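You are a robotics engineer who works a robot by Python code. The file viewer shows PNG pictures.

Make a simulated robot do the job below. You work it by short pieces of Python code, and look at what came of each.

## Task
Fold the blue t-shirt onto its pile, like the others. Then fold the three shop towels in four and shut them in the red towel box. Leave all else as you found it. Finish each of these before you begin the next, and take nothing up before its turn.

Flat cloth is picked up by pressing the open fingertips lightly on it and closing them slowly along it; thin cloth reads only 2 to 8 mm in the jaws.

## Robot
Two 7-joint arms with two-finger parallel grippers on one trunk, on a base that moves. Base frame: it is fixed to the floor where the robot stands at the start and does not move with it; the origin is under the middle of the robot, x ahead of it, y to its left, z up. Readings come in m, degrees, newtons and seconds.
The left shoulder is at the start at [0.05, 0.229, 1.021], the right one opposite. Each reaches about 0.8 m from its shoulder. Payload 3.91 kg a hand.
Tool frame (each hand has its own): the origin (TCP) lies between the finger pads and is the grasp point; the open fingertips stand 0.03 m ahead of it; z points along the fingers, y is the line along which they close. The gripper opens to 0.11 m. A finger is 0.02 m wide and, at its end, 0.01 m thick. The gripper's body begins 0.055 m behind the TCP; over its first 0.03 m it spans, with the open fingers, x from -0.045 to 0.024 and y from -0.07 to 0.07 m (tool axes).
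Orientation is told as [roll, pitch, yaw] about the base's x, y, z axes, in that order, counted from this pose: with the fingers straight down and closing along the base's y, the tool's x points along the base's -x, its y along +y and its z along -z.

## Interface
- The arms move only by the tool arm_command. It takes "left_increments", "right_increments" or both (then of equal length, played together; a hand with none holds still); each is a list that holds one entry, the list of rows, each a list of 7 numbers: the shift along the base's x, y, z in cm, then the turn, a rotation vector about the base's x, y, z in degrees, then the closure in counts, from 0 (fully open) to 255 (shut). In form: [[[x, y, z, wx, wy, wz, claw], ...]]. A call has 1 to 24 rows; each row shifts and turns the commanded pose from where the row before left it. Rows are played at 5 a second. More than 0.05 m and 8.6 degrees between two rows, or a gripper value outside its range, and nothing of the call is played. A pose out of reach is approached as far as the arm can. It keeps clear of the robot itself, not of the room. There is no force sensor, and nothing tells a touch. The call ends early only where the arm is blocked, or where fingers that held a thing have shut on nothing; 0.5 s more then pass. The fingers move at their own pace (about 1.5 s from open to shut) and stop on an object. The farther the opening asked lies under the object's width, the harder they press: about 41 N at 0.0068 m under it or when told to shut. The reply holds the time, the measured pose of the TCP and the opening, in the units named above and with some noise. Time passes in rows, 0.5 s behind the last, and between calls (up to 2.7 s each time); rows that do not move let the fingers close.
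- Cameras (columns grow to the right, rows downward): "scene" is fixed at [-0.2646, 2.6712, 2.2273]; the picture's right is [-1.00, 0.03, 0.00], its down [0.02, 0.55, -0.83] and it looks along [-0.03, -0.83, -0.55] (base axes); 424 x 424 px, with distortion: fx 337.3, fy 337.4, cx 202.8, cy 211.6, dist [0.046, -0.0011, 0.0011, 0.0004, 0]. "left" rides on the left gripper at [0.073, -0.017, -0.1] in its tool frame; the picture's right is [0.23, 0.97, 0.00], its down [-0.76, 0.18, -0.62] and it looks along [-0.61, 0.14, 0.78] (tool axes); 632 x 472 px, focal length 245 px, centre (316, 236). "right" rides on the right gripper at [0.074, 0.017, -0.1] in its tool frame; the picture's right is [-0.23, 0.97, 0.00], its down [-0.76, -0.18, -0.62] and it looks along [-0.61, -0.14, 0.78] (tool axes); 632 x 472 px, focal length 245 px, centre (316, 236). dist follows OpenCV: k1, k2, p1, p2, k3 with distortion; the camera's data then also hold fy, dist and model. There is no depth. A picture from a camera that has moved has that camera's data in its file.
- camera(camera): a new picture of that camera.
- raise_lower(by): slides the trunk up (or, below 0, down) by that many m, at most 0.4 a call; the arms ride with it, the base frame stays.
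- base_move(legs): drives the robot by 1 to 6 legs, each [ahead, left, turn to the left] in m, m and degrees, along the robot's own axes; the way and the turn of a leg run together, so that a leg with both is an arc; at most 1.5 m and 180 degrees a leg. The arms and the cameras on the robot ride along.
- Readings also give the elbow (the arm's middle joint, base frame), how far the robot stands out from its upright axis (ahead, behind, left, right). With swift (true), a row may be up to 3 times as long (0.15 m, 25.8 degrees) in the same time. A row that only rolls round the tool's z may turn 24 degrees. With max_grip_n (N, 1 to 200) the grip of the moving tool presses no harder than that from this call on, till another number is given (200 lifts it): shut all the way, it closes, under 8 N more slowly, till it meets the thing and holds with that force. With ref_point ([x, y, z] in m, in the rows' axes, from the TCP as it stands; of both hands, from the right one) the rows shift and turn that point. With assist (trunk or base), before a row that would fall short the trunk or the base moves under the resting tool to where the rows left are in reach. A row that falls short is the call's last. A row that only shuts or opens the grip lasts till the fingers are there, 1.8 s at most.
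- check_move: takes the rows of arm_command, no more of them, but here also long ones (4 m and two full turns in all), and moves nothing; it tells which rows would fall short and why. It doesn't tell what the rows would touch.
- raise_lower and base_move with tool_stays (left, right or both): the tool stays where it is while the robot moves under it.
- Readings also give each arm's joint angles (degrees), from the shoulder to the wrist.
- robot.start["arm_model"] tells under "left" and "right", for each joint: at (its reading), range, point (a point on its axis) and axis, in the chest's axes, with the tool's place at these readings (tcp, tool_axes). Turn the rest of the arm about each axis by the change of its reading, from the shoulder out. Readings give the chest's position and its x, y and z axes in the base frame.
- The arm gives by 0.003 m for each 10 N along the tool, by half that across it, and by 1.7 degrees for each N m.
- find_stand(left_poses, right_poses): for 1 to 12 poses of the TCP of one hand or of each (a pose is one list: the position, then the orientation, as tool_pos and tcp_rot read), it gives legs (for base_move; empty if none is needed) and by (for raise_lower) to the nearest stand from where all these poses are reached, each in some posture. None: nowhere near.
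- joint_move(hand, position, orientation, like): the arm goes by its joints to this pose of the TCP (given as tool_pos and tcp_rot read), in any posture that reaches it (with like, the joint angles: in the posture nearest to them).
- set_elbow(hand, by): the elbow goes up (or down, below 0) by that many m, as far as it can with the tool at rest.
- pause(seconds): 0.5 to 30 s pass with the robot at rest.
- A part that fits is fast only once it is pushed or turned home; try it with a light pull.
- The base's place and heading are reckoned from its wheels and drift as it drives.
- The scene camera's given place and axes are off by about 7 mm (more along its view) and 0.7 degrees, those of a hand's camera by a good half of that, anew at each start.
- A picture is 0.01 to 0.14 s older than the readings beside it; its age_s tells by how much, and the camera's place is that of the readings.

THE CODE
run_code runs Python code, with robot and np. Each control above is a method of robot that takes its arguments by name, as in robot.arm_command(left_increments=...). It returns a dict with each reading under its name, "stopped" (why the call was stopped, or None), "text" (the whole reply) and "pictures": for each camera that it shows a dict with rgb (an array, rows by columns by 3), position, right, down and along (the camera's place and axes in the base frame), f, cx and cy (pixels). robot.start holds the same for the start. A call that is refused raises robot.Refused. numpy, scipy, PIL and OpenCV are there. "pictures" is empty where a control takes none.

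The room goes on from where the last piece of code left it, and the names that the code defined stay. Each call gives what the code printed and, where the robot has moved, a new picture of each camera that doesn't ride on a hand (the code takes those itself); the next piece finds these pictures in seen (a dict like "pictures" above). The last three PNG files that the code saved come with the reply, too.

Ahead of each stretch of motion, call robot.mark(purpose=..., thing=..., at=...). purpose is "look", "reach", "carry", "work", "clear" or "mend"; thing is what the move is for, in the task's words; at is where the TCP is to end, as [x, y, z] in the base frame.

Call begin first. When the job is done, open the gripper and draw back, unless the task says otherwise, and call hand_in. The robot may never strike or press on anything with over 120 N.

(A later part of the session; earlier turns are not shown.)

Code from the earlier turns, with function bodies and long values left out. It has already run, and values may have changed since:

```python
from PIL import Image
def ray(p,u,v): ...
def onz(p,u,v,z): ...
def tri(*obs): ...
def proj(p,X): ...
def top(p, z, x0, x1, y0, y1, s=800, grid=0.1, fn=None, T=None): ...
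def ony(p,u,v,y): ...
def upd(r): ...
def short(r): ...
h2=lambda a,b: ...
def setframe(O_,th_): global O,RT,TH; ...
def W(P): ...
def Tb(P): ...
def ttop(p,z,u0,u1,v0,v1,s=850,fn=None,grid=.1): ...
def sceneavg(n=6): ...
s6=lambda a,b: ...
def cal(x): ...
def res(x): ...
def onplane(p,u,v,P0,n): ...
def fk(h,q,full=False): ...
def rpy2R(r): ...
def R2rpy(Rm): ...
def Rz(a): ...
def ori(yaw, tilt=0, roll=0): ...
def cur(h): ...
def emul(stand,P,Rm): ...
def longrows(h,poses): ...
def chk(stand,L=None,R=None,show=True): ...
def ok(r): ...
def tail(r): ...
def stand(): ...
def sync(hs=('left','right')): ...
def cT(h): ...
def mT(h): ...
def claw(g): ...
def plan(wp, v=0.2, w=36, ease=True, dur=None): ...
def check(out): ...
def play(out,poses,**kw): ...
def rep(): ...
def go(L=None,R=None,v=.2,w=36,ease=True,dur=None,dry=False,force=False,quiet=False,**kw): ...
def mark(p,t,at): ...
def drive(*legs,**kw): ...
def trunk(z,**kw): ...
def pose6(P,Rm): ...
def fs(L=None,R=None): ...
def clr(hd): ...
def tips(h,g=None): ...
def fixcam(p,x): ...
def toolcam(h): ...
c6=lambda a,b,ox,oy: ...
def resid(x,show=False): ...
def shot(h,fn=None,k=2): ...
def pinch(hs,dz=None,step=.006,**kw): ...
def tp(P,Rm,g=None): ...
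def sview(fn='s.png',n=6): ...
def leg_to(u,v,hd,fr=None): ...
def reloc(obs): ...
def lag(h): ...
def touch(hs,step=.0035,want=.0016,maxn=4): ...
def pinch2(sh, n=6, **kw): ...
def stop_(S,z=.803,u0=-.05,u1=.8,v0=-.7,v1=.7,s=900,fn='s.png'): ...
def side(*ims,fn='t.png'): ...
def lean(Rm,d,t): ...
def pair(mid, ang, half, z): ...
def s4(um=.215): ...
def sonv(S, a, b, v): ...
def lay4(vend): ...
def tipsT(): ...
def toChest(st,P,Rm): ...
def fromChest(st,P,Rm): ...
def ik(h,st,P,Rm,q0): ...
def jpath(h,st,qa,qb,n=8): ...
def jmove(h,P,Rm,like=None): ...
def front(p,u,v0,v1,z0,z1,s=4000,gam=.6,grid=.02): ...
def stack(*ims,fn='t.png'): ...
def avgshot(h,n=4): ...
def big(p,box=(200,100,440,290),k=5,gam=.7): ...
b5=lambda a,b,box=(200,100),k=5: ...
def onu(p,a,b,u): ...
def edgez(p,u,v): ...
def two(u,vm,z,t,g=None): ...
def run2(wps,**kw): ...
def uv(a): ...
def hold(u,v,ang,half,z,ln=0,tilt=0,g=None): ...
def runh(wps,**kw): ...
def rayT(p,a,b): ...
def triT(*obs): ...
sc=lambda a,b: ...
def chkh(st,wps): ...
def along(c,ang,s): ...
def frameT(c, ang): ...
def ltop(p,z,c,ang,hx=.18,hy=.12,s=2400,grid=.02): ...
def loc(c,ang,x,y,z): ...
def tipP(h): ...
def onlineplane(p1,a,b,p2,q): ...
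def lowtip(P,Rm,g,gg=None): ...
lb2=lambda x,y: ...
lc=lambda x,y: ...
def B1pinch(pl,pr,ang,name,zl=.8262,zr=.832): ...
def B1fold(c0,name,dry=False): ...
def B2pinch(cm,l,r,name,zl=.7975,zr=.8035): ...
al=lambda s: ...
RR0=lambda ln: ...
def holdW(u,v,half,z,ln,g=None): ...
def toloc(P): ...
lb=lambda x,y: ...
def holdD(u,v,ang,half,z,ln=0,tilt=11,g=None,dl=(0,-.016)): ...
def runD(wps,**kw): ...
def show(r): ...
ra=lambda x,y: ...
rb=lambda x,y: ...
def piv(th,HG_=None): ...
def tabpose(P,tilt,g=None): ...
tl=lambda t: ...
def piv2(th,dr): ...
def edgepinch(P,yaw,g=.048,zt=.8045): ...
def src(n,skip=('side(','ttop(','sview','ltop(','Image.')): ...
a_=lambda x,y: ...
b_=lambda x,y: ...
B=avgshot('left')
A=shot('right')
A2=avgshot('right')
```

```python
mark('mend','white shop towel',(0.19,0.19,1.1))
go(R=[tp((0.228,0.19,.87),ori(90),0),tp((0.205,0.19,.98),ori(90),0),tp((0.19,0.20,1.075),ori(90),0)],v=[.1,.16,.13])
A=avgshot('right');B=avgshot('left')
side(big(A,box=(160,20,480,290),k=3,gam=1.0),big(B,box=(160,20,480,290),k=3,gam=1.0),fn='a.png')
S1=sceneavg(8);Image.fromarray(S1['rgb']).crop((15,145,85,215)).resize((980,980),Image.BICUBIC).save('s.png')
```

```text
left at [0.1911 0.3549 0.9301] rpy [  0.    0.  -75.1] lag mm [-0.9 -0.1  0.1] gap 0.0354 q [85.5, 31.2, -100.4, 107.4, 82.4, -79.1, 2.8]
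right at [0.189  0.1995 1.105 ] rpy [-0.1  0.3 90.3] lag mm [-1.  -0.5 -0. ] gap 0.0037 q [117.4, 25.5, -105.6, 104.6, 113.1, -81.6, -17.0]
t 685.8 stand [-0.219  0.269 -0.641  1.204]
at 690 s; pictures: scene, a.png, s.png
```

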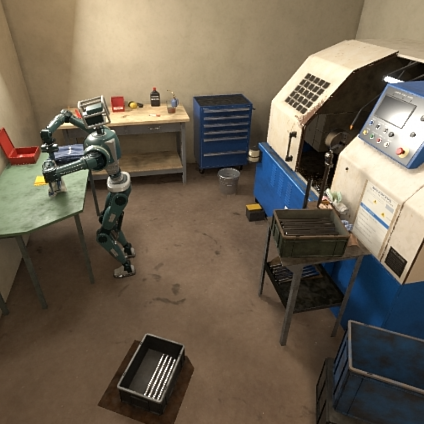

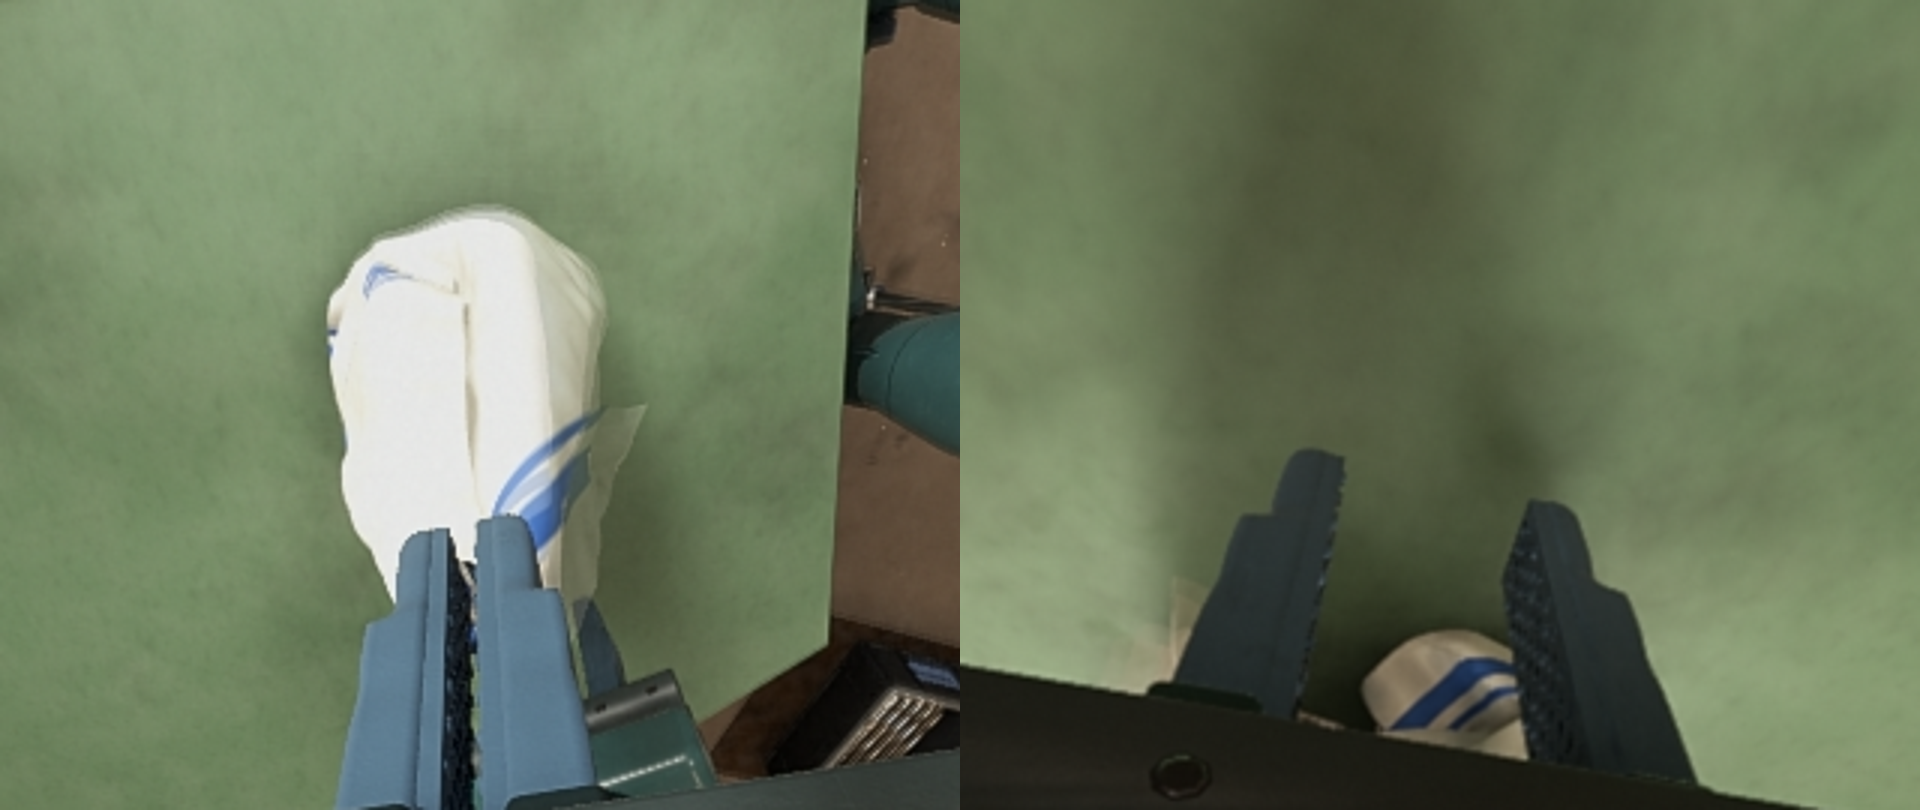

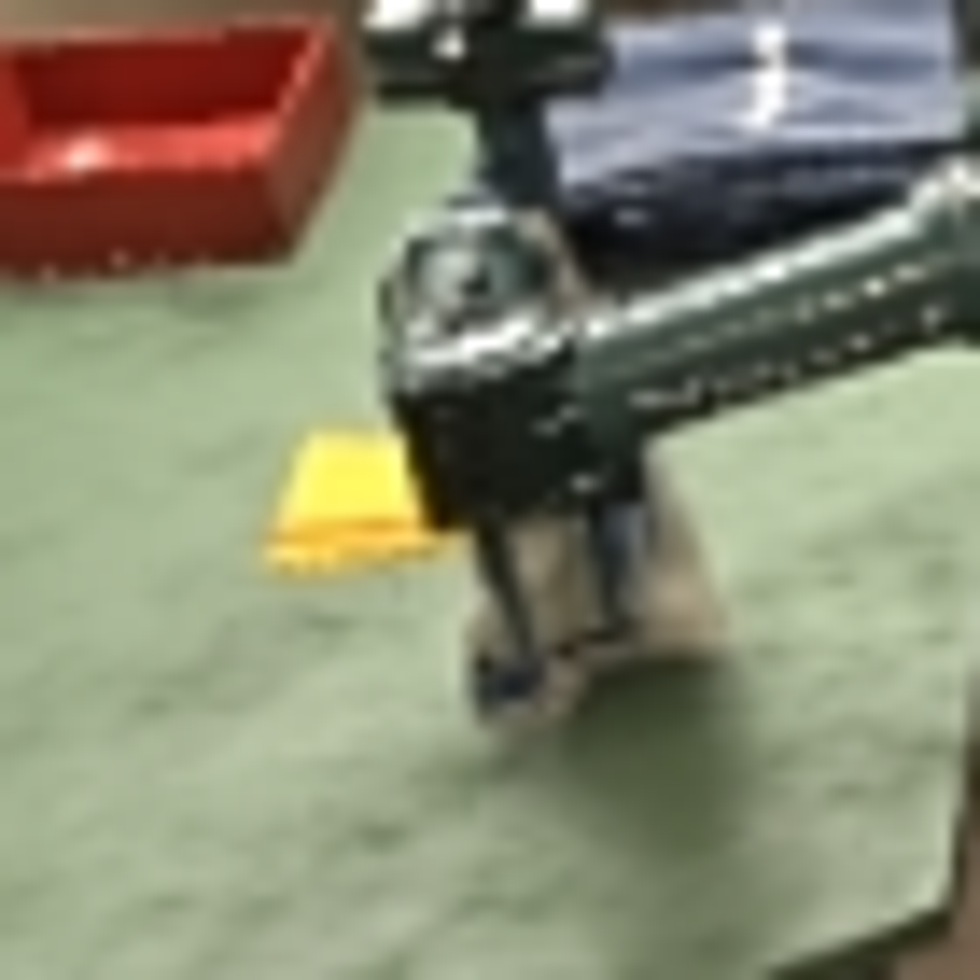

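```python
A=avgshot('right',3);B=avgshot('left',3)
side(big(A,box=(230,60,410,260),k=5,gam=1.2),big(B,box=(160,120,400,300),k=4,gam=.8),fn='a.png')
S1=sceneavg(8);Image.fromarray(S1['rgb']).crop((30,165,80,215)).resize((1000,1000),Image.BICUBIC).save('s.png')
```

```text
at 690 s; pictures: a.png, s.png
```

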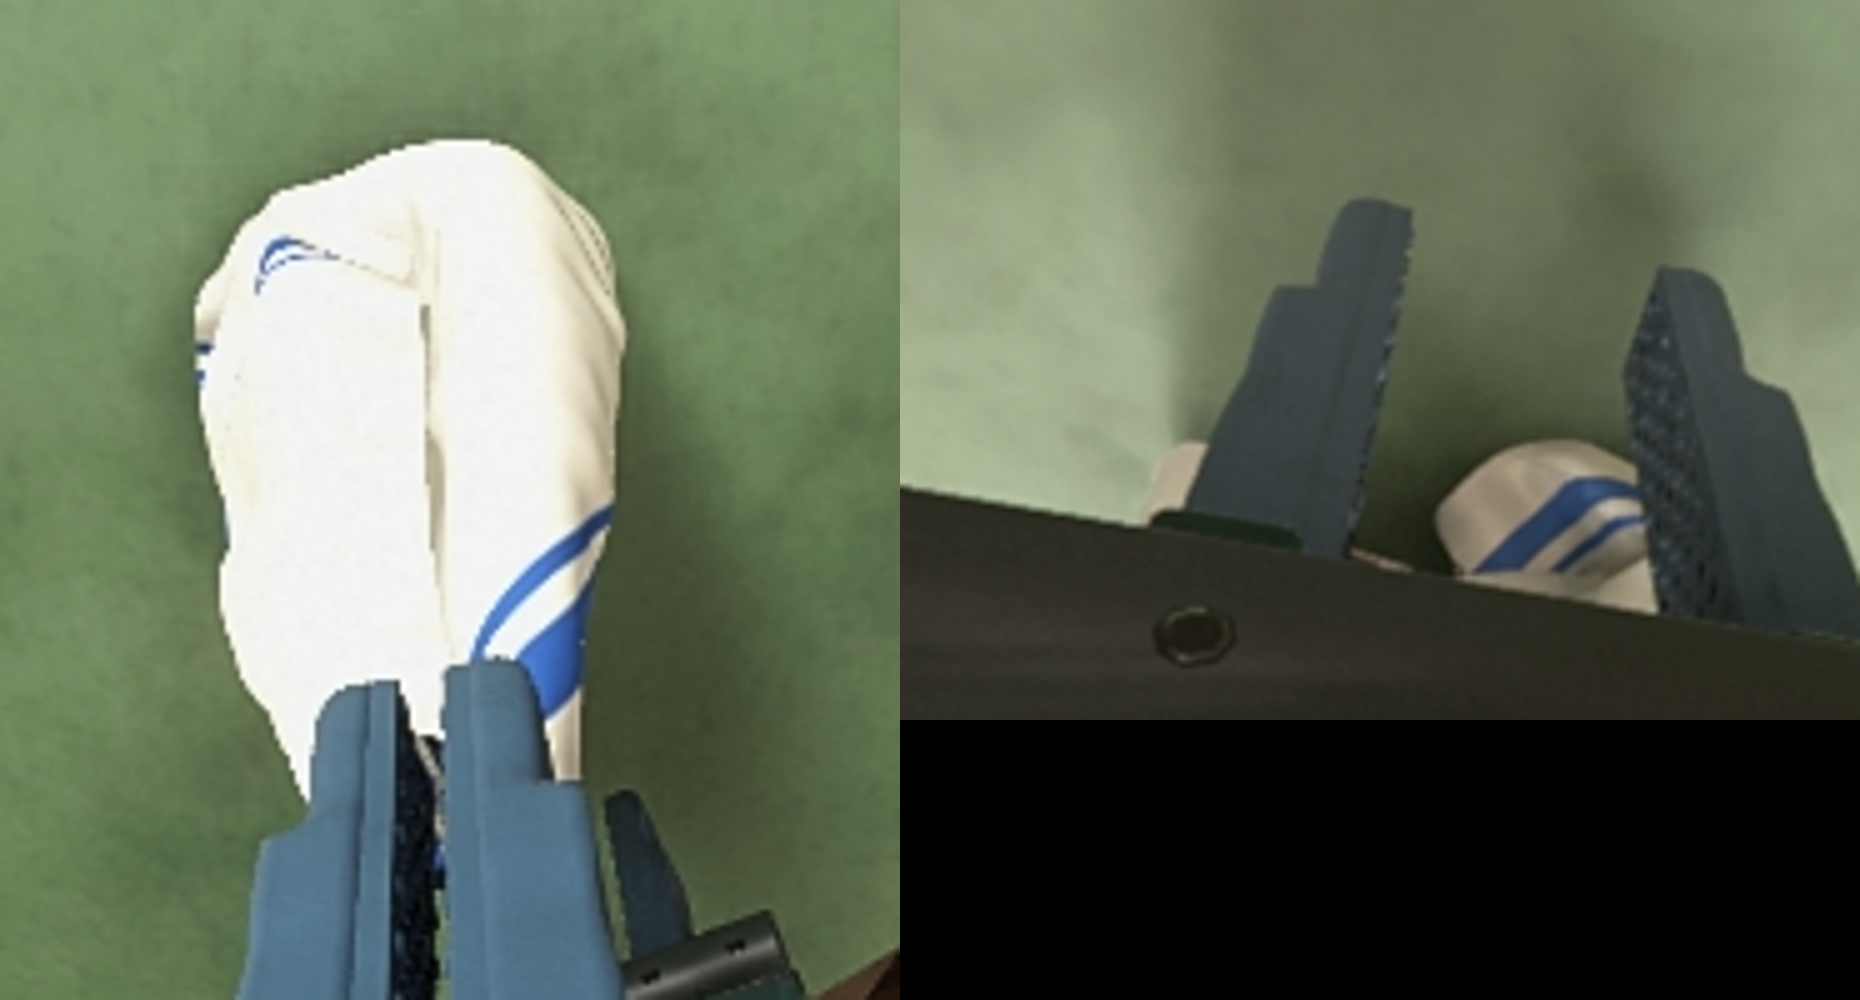

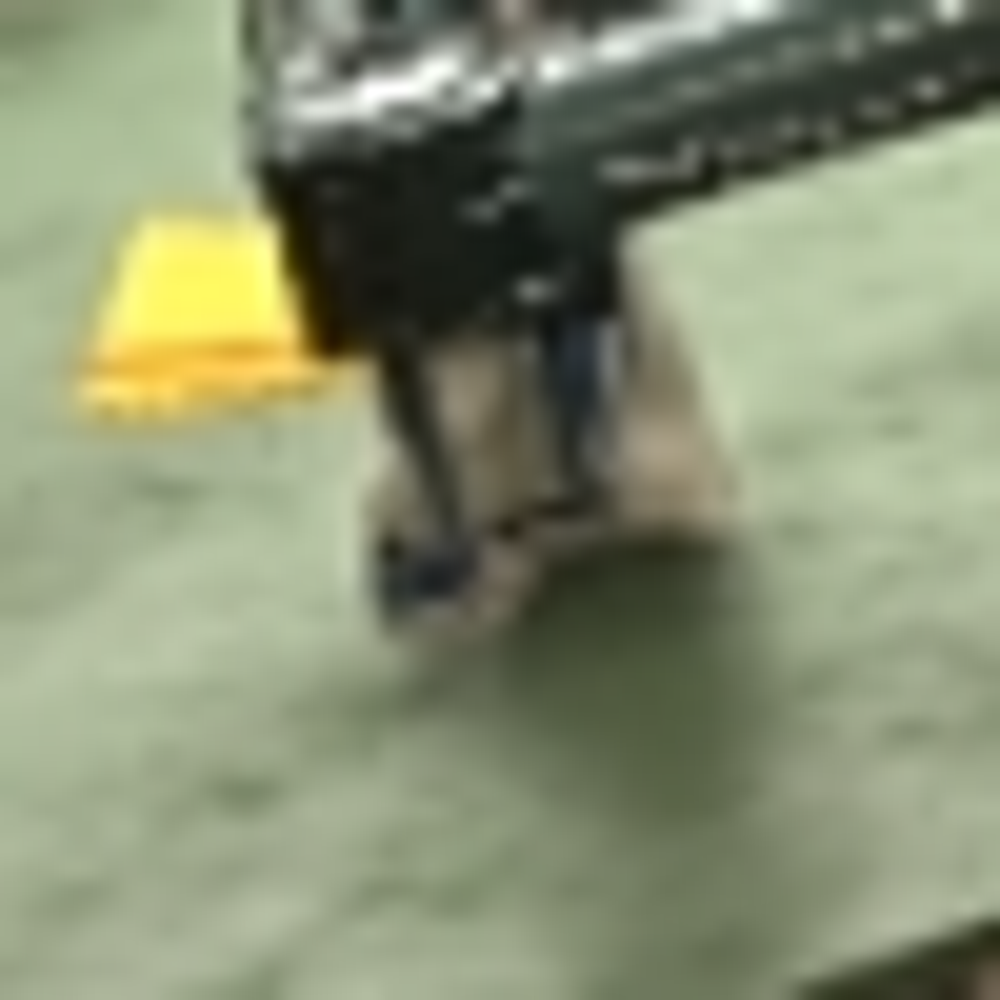

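```python
wl=[tp((0.155,0.365,0.865),ori(-88,36),.065)]
if go(L=wl,dry=True):
    mark('mend','white shop towel',(0.16,0.28,0.87))
    go(L=wl,v=.1,w=40)
    B2=avgshot('left',3)
    side(big(B2,box=(200,110,440,290),k=5,gam=.8),fn='a.png')
```

```text
left at [0.1536 0.3826 0.8896] rpy [ -0.  -36.2 -88.2] lag mm [-0.8 -0.   0.3] gap 0.066 q [67.6, 56.9, -95.5, 116.5, 88.6, -42.5, -35.8]
right at [0.1888 0.1992 1.1049] rpy [-0.2 -0.1 90.3] lag mm [-1.2 -0.8 -0.1] gap 0.0037 q [117.3, 25.9, -105.5, 104.9, 113.0, -81.3, -17.0]
t 691.4 stand [-0.219  0.269 -0.641  1.205]
at 691 s; pictures: scene, a.png
```

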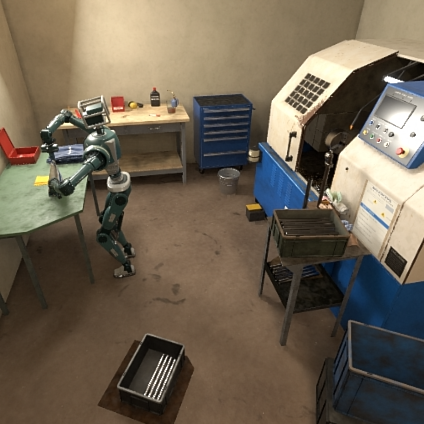

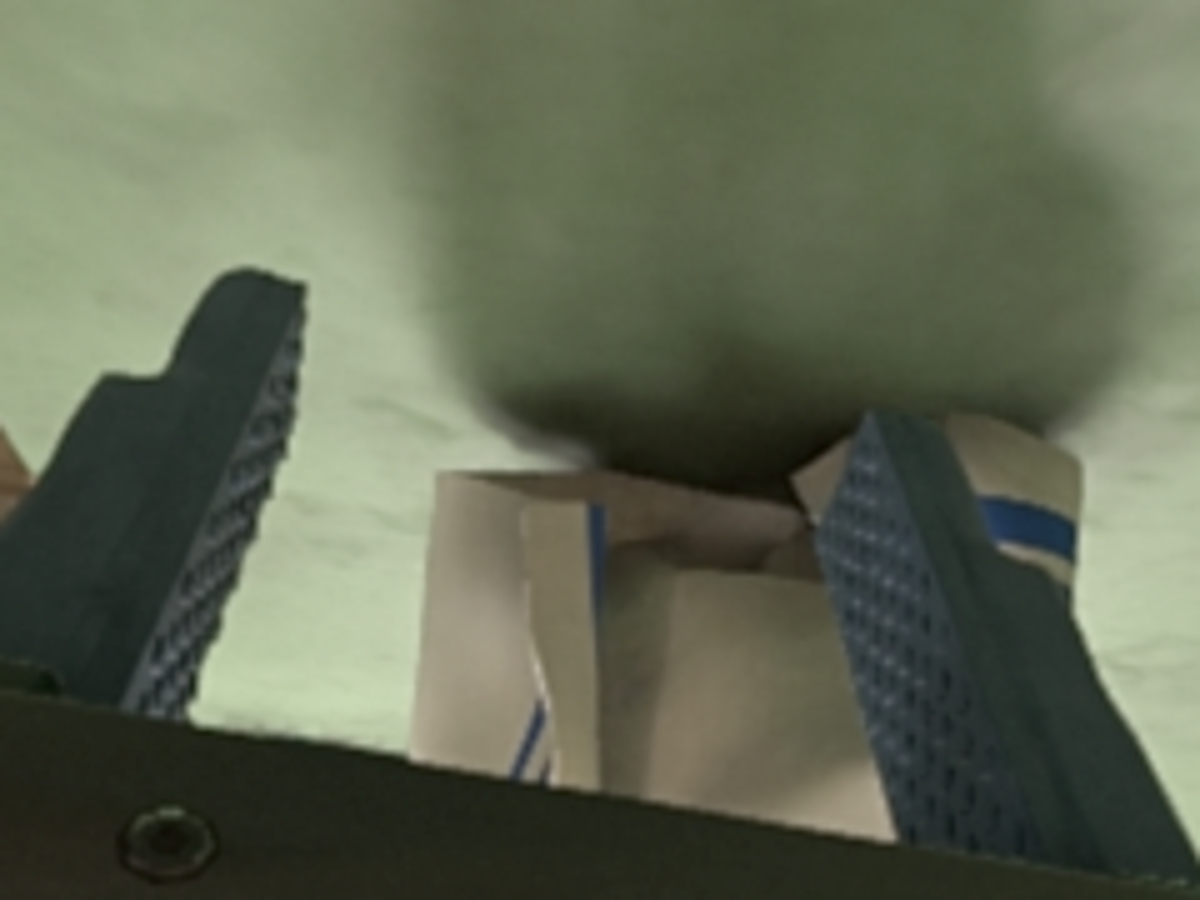

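```python
b2=lambda x,y:(200+x/5-.4,110+y/5-.4);b1=lambda x,y:(160+(x-900)/4-.375,120+y/4-.375)
print('fold',triT((B,*b1(1178,441)),(B2,*b2(440,473))))
print('S1',triT((B,*b1(1436,517)),(B2,*b2(793,478))))
o,d=rayT(B2,*b2(525,503));print(o,d)
for v in (.3,.27,.24,.21): print((o+d*(v-o[1])/d[1]).round(3))
```

```text
fold (array([0.1466, 0.2362, 0.8221]), [0.0032, 0.0032])
S1 (array([0.2295, 0.2271, 0.8002]), [0.0013, 0.0013])
[0.1336 0.4975 0.9317] [ 0.1063 -0.921  -0.3747]
[0.156 0.3   0.851]
[0.16  0.27  0.839]
[0.163 0.24  0.827]
[0.167 0.21  0.815]
at 691 s; pictures: none, as the robot has not moved
```

```python
wl=[tp((0.164,0.325,0.835),ori(-88,36),.05)]
go(L=wl,v=.08,w=40)
B3=avgshot('left',3)
side(big(B3,box=(200,110,440,290),k=5,gam=.8),fn='a.png')
```

```text
left at [0.162  0.3423 0.8588] rpy [ -0.1 -36.2 -87.9] lag mm [-1.4 -0.3 -0.5] gap 0.049 q [65.4, 47.8, -97.7, 110.5, 82.6, -39.3, -30.1]
right at [0.1888 0.1993 1.1049] rpy [-0.2 -0.1 90.3] lag mm [-1.2 -0.7 -0.1] gap 0.0037 q [117.2, 25.8, -105.6, 105.0, 112.8, -81.1, -16.9]
t 693.0 stand [-0.219  0.269 -0.641  1.206]
at 693 s; pictures: scene, a.png
```

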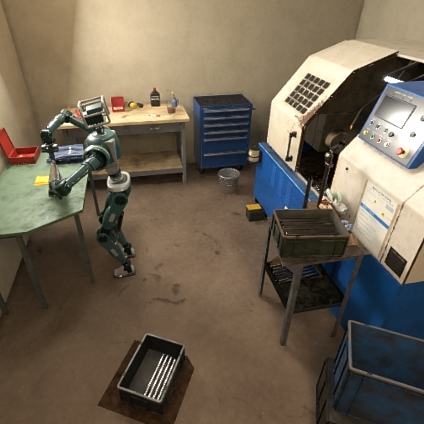

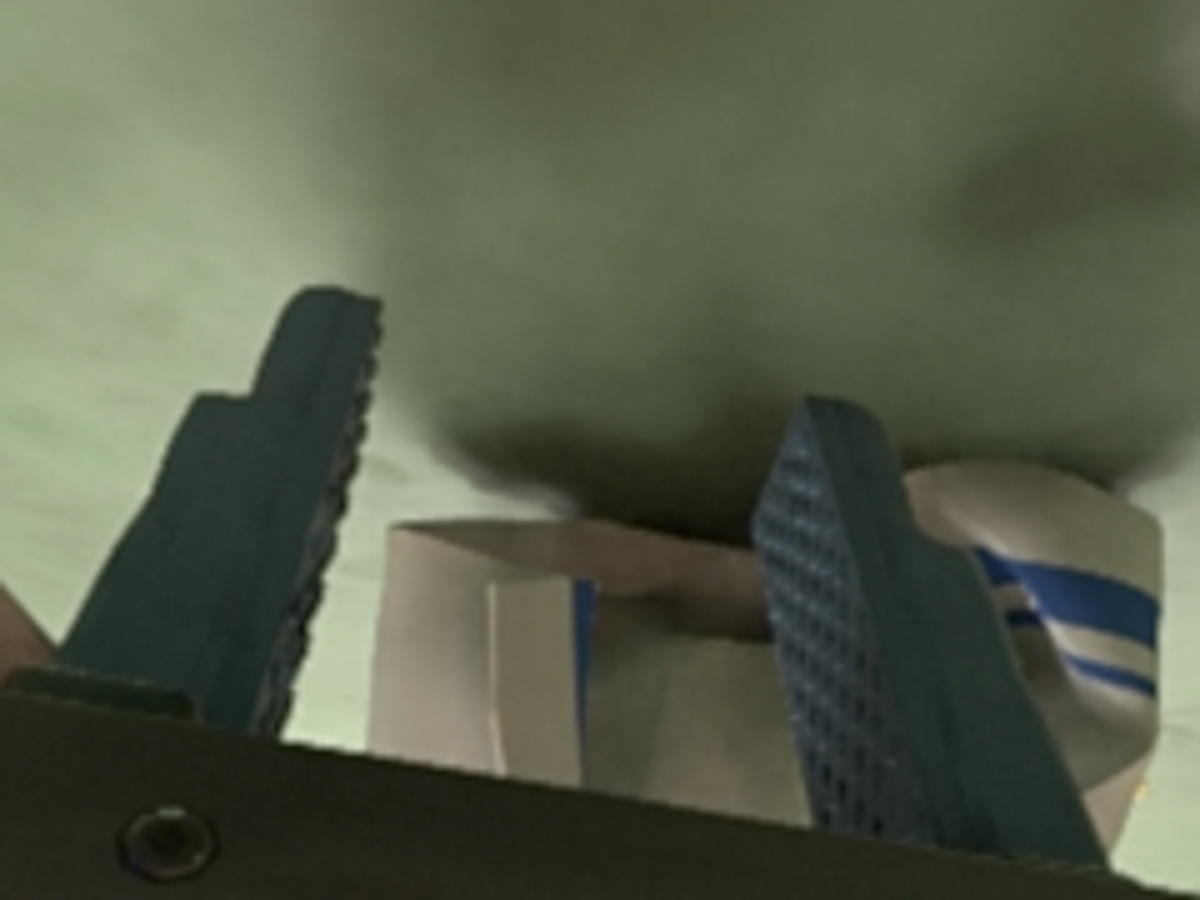

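```python
for nm,a,b in [('K',(524,504),(489,584)),('stripe',(587,503),(571,578)),('stripe2',(605,506),(595,584)),('fold',(439,473),(391,526))]:
    print(nm,triT((B2,*b2(*a)),(B3,*b2(*b))))
```

```text
K (array([0.1601, 0.2705, 0.8398]), [0.0005, 0.0005])
stripe (array([0.1741, 0.264 , 0.8338]), [0.0007, 0.0007])
stripe2 (array([0.1766, 0.2717, 0.8368]), [0.0009, 0.0009])
fold (array([0.1442, 0.2093, 0.8114]), [0.0, 0.0])
at 693 s; pictures: none, as the robot has not moved
```

```python
mark('mend','white shop towel',(0.168,0.272,0.858))
go(L=[tp((0.1685,0.254,0.834),ori(-90,34),.04)],v=.07,w=40,quiet=True)
B4=shot('left')
pinch2({'left':[0,0,0]},n=5)
B5=avgshot('left',3)
side(big(B4,box=(230,130,410,280),k=5,gam=.7),big(B5,box=(230,130,410,280),k=5,gam=.7),fn='a.png')
```

```text
left at [0.1673 0.2709 0.859 ] rpy [  0.2 -34.2 -89.9] lag mm [-1.2  0.1  0.1] gap 0.002 q [66.0, 34.5, -97.0, 105.4, 75.9, -43.4, -19.8]
right at [0.1889 0.1992 1.1049] rpy [-0.2 -0.1 90.3] lag mm [-1.1 -0.8 -0.1] gap 0.0037 q [117.2, 25.9, -105.6, 105.0, 112.8, -81.1, -16.9]
t 698.0 stand [-0.219  0.269 -0.641  1.206]
at 698 s; pictures: scene, a.png
```

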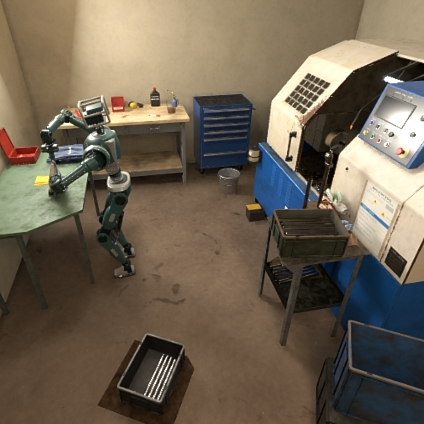

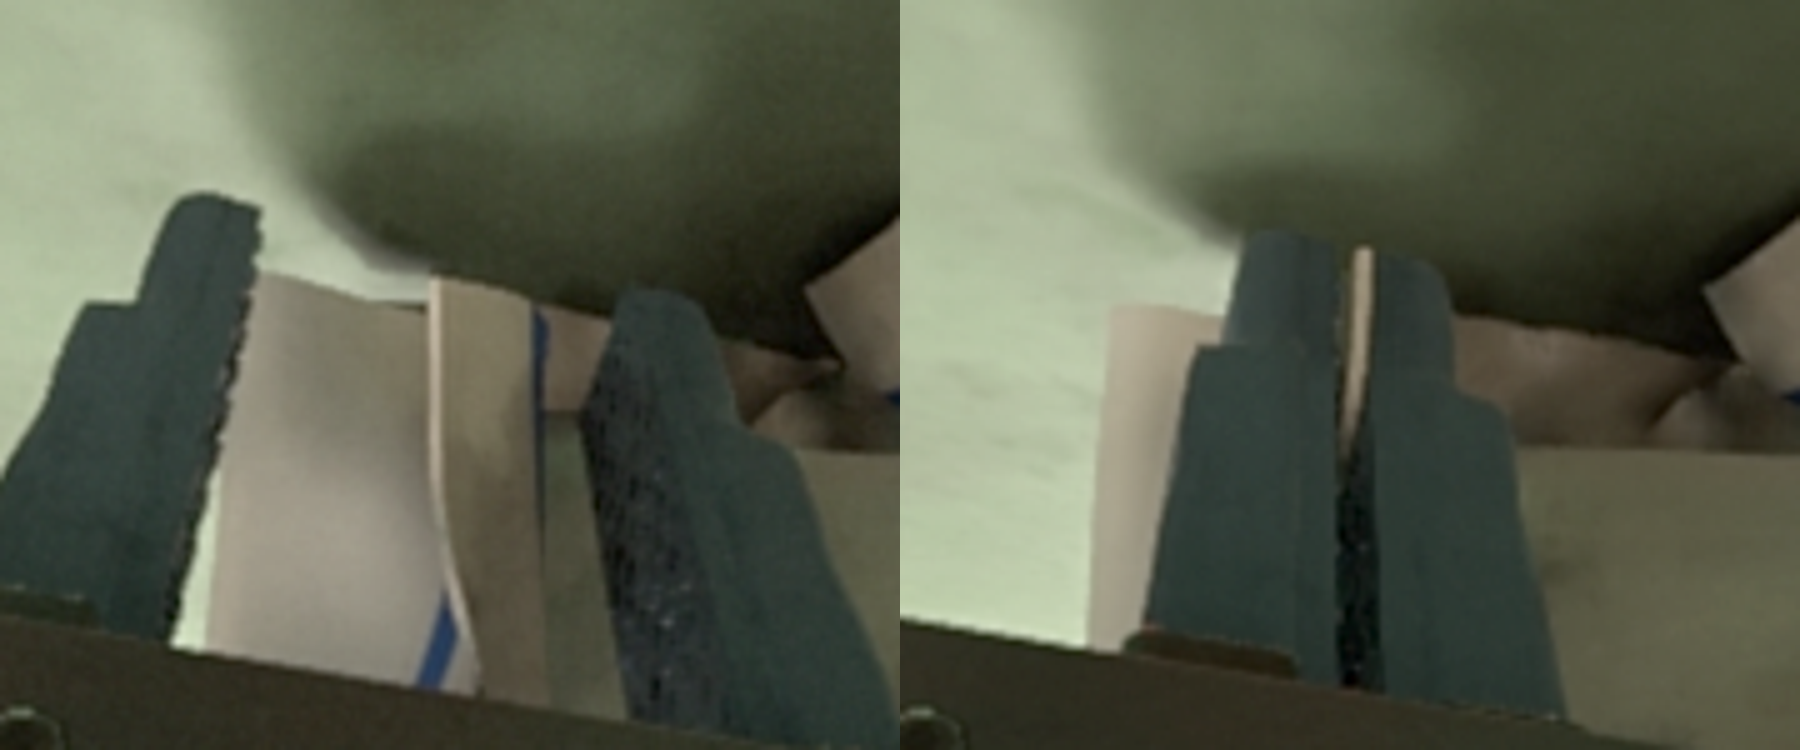

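```python
vm=.275
w=hold(.385,vm,90,.127,1.14,12)
wl=[tp((0.205,0.335,0.925),ori(-90,22),0),tp((0.30,0.39,1.07),lean(ori(-90,6),0,6),0),w[0]]
wr=[tp((0.22,0.17,1.10),ori(90),0),tp((0.30,0.15,1.135),lean(ori(90),0,6),0),w[1]]
if go(L=wl,R=wr,dry=True):
    mark('mend','white shop towel',tuple(wl[-1][0]))
    go(L=wl,R=wr,v=.18,w=40)
    La=shot('left');Ra=shot('right');side(Image.fromarray(La['rgb']),Image.fromarray(Ra['rgb']),fn='a.png');S1=sview()
```

```text
left at [0.3781 0.4015 1.1698] rpy [ 11.9   0.  -89.9] lag mm [-0.6 -0.5  0.5] gap 0.002 q [106.5, 22.0, -88.7, 64.5, 92.4, -94.6, -46.6]
right at [0.378  0.1486 1.1732] rpy [-11.8   0.1  90.2] lag mm [-0.7  0.6 -0.1] gap 0.0037 q [115.1, 17.0, -105.1, 61.1, 106.5, -86.5, -48.8]
t 701.1 stand [-0.219  0.269 -0.641  1.2  ]
at 704 s; pictures: scene, a.png, s.png
```

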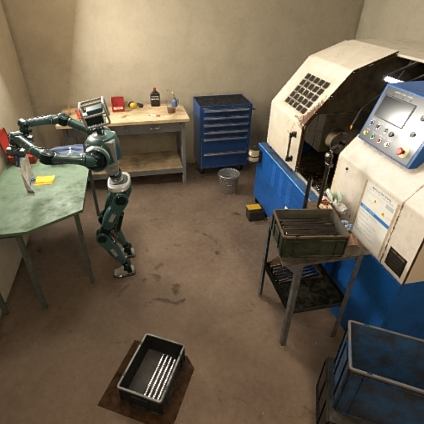

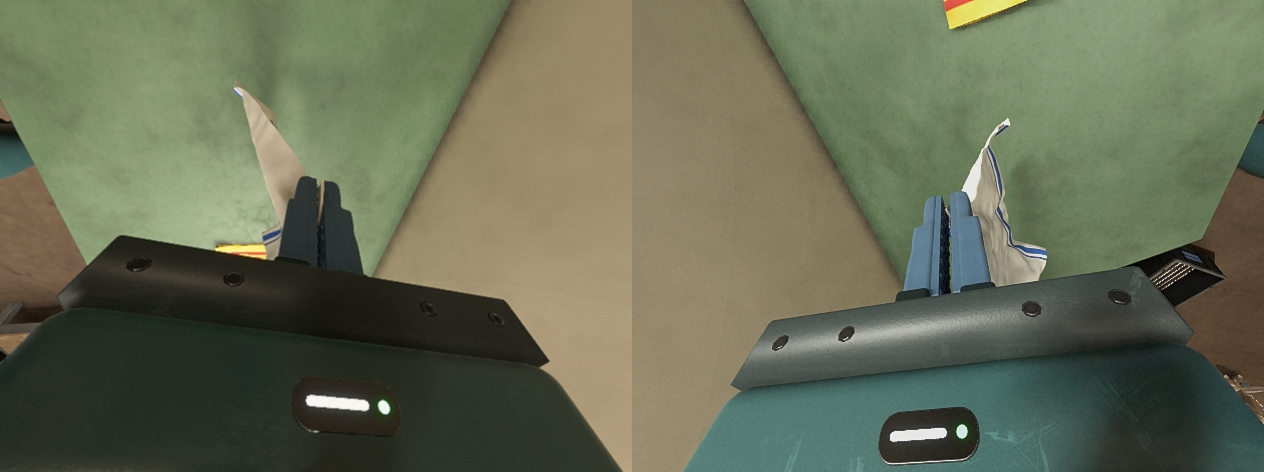

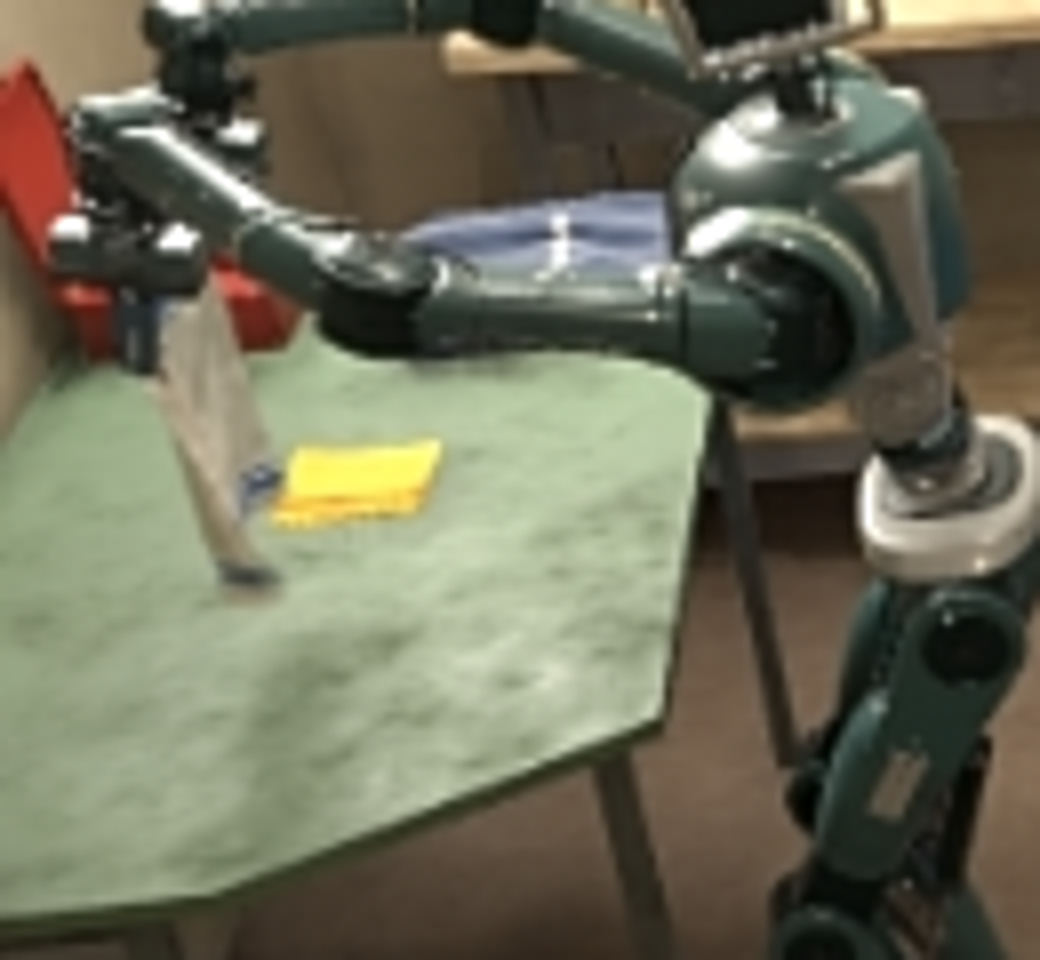

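```python
La=avgshot('left',3);Ra=avgshot('right',3)
side(big(La,box=(200,60,380,280),k=5,gam=.8),big(Ra,box=(270,90,450,310),k=5,gam=1.0),fn='a.png')
S1=sceneavg(8);Image.fromarray(S1['rgb']).crop((5,150,60,205)).resize((990,990),Image.BICUBIC).save('s.png')
```

```text
at 705 s; pictures: a.png, s.png
```

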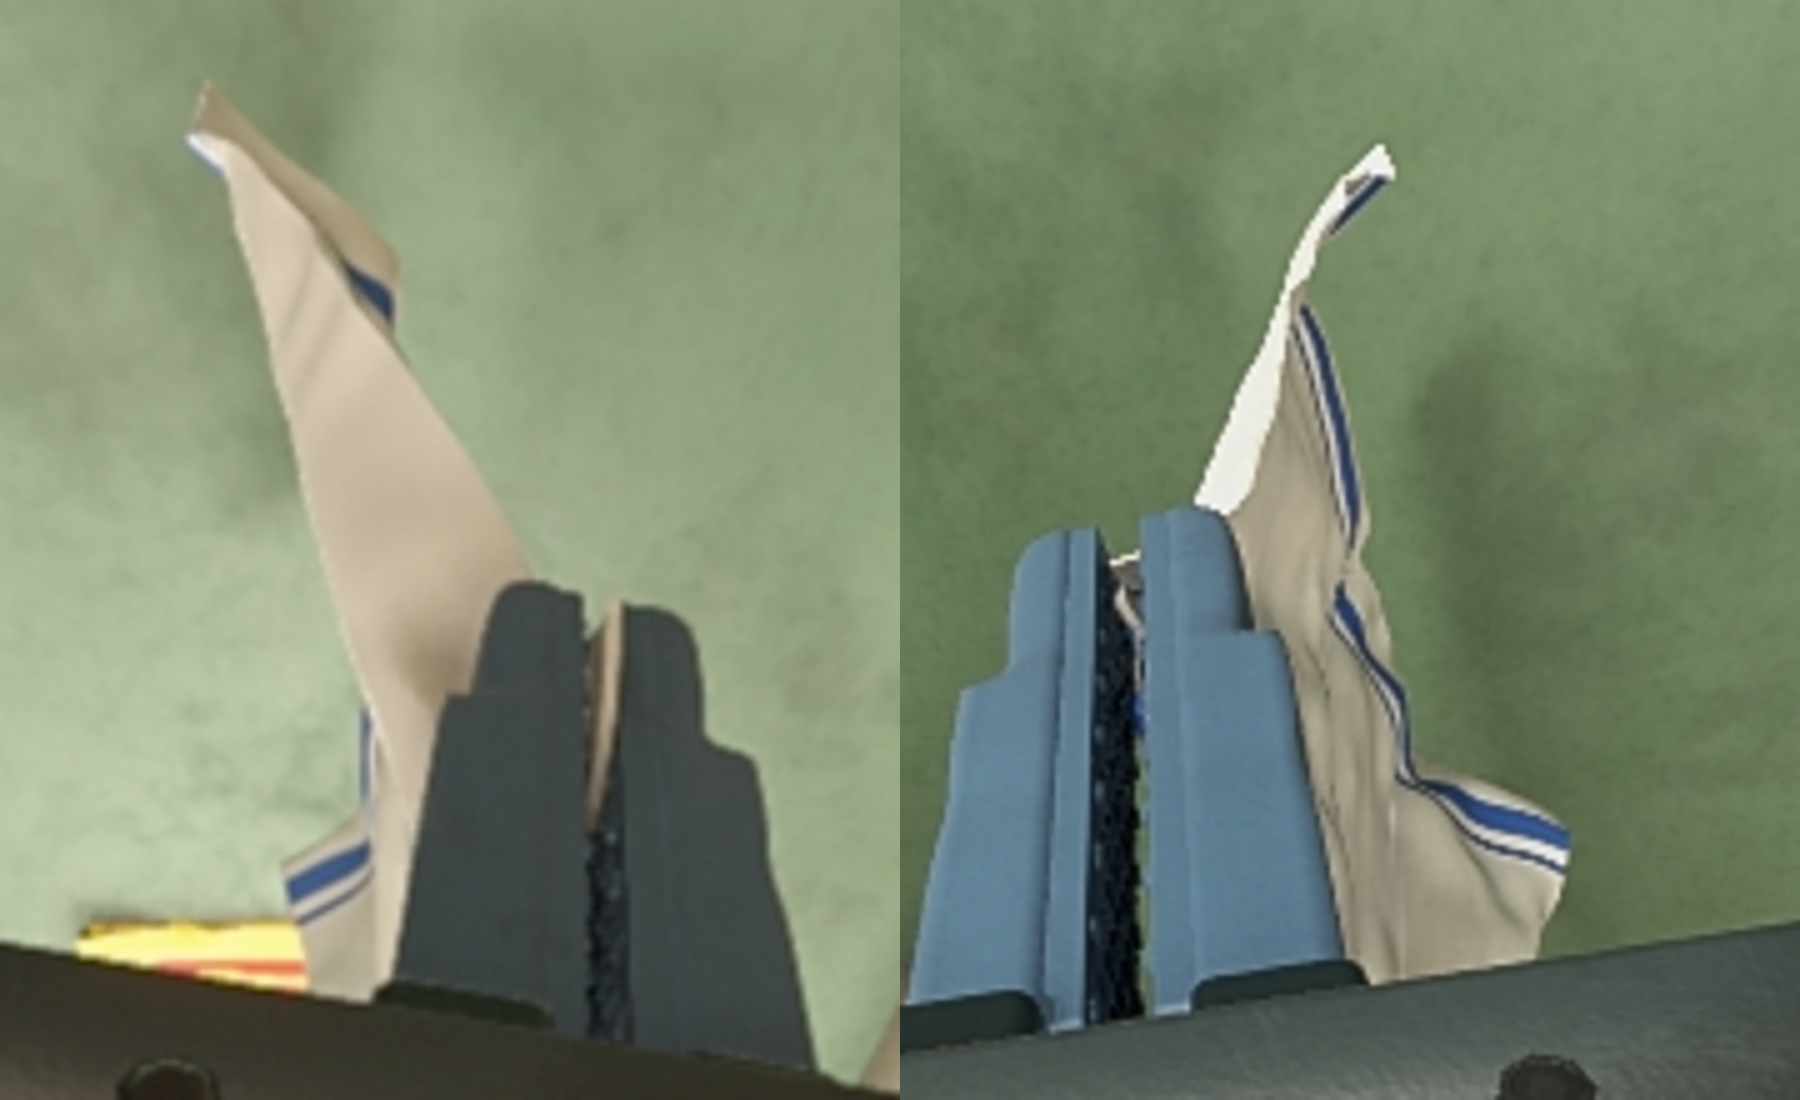

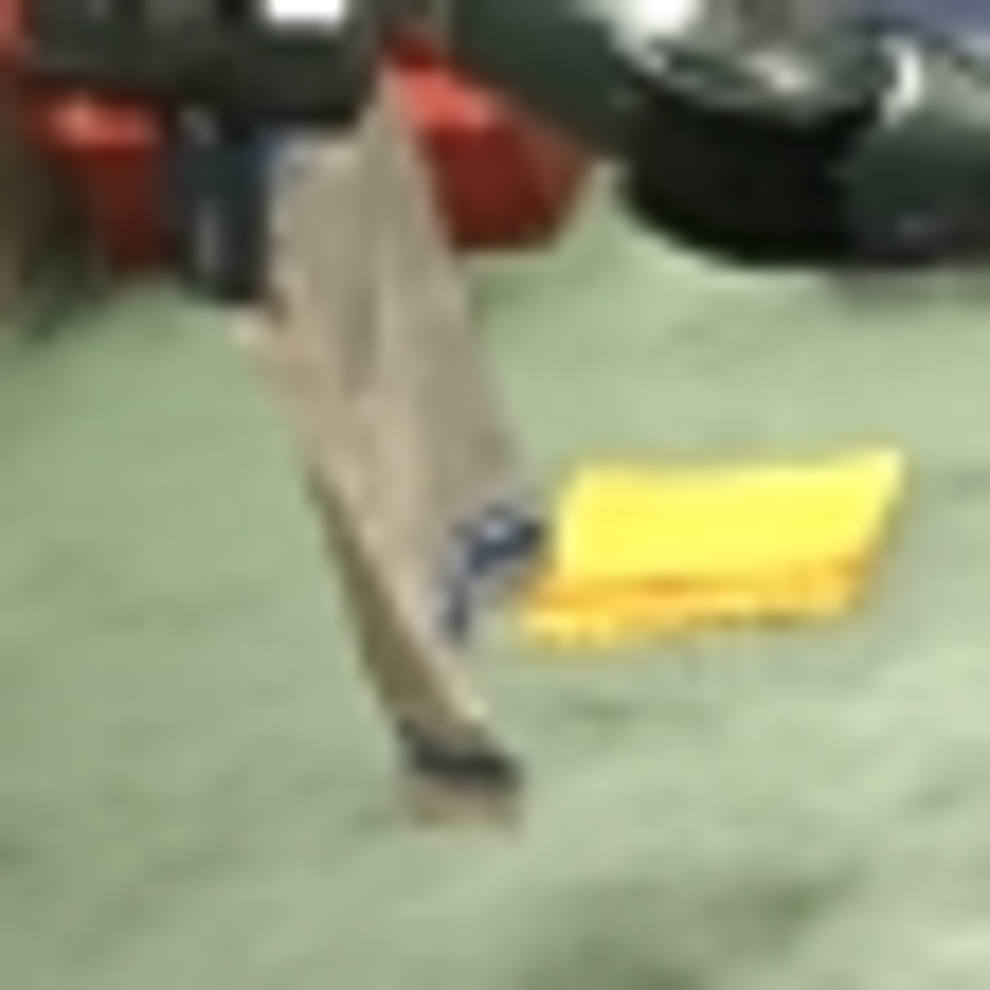

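```python
hf=.132
w1=[(.22,vm,90,.13,1.14,4),(.105,vm,90,hf,1.125,-3)]
w2=[(.115,vm,90,hf,1.085,-5),(.16,vm,90,hf,1.035,-6),(.255,vm,90,hf,.935,-6),(.35,vm,90,hf,.84,-4),(.392,vm,90,hf,.807,-2)]
if runh(w1+w2,dry=True):
    mark('mend','white shop towel',(.392,vm+hf,.837))
    runh(w1,v=[.16,.11],w=40,quiet=True)
    runh(w2,v=[.1,.14,.16,.16,.12],w=40)
    La=shot('left');Ra=shot('right');side(Image.fromarray(La['rgb']),Image.fromarray(Ra['rgb']),fn='a.png');S1=sview()
```

```text
left at [0.3918 0.4043 0.8369] rpy [ -2.2  -0.2 -90. ] lag mm [-1.3 -2.7 -0.1] gap 0.002 q [74.8, 7.0, -96.9, 31.2, 90.6, -74.5, -64.4]
right at [0.3919 0.1437 0.841 ] rpy [ 1.7 -0.1 90. ] lag mm [-1.2  0.7  0. ] gap 0.0024 q [78.4, 1.8, -111.6, 27.1, 105.4, -71.3, -66.1]
t 712.0 stand [-0.219  0.269 -0.641  1.2  ]
at 712 s; pictures: scene, a.png, s.png
```

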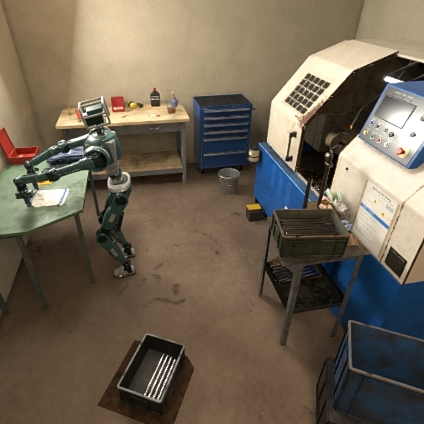

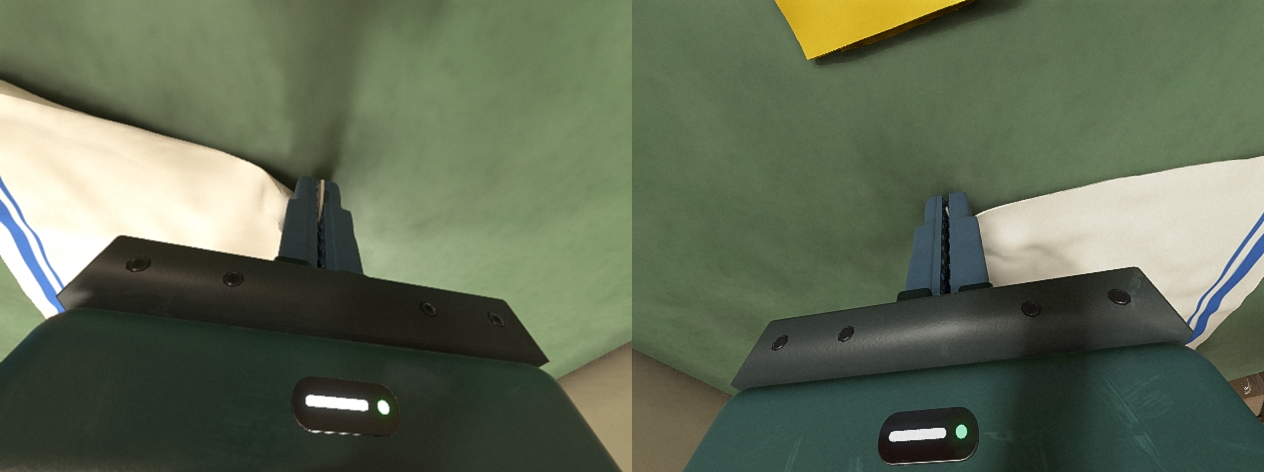

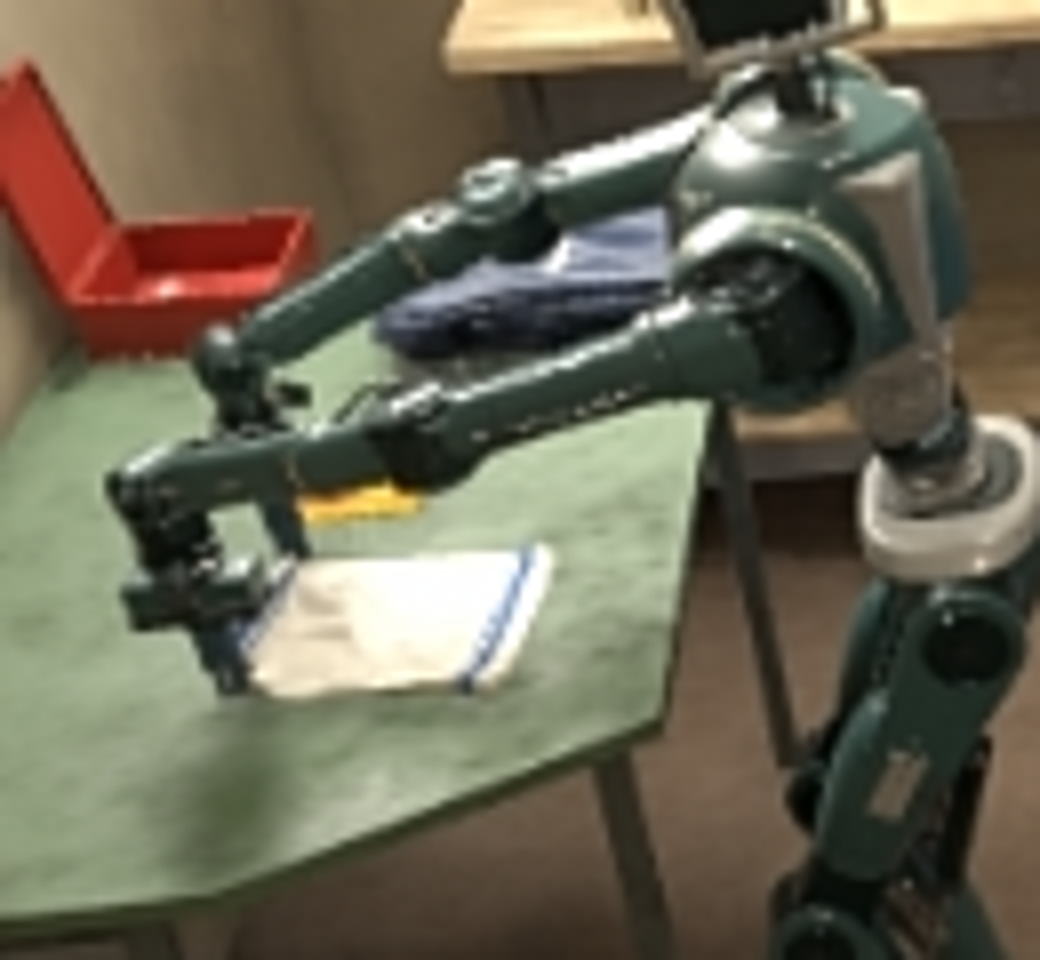

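```python
wps=[(.406,vm,90,hf-.001,.806,3,0,.036),(.43,vm,90,hf-.001,.807,9,0,.04),(.43,vm,90,hf,.848,9,0,.042),(.265,vm,90,.135,.905,0,0,.042)]
if runh(wps,v=.15,dur=[.7,.4,0,0],dry=True):
    mark('reach','white shop towel',(.26,.41,.93))
    runh(wps,v=.15,dur=[.7,.4,0,0])
    La=avgshot('left');Ra=avgshot('right')
    ttop(La,0.801,0.07,0.47,0.25,0.47,s=2600,fn='b.png',grid=.05)
    ttop(Ra,0.805,0.07,0.47,0.08,0.30,s=2600,fn='c.png',grid=.05)
    side(Image.open('b.png'),Image.open('c.png'),fn='c.png')
    side(big(La,box=(0,20,632,330),k=2,gam=1.1),fn='b.png')
```

```text
left at [0.2646 0.41   0.9348] rpy [  0.1  -0.1 -89.9] lag mm [-0.4  0.  -0.2] gap 0.0408 q [88.5, 34.7, -101.3, 93.9, 87.8, -77.9, -29.6]
right at [0.2642 0.1392 0.9393] rpy [-0.2  0.1 90.1] lag mm [-0.8 -0.8  0.3] gap 0.0411 q [100.8, 27.4, -117.9, 92.2, 99.3, -67.0, -30.1]
t 715.5 stand [-0.219  0.269 -0.641  1.199]
at 715 s; pictures: scene, c.png, b.png
```

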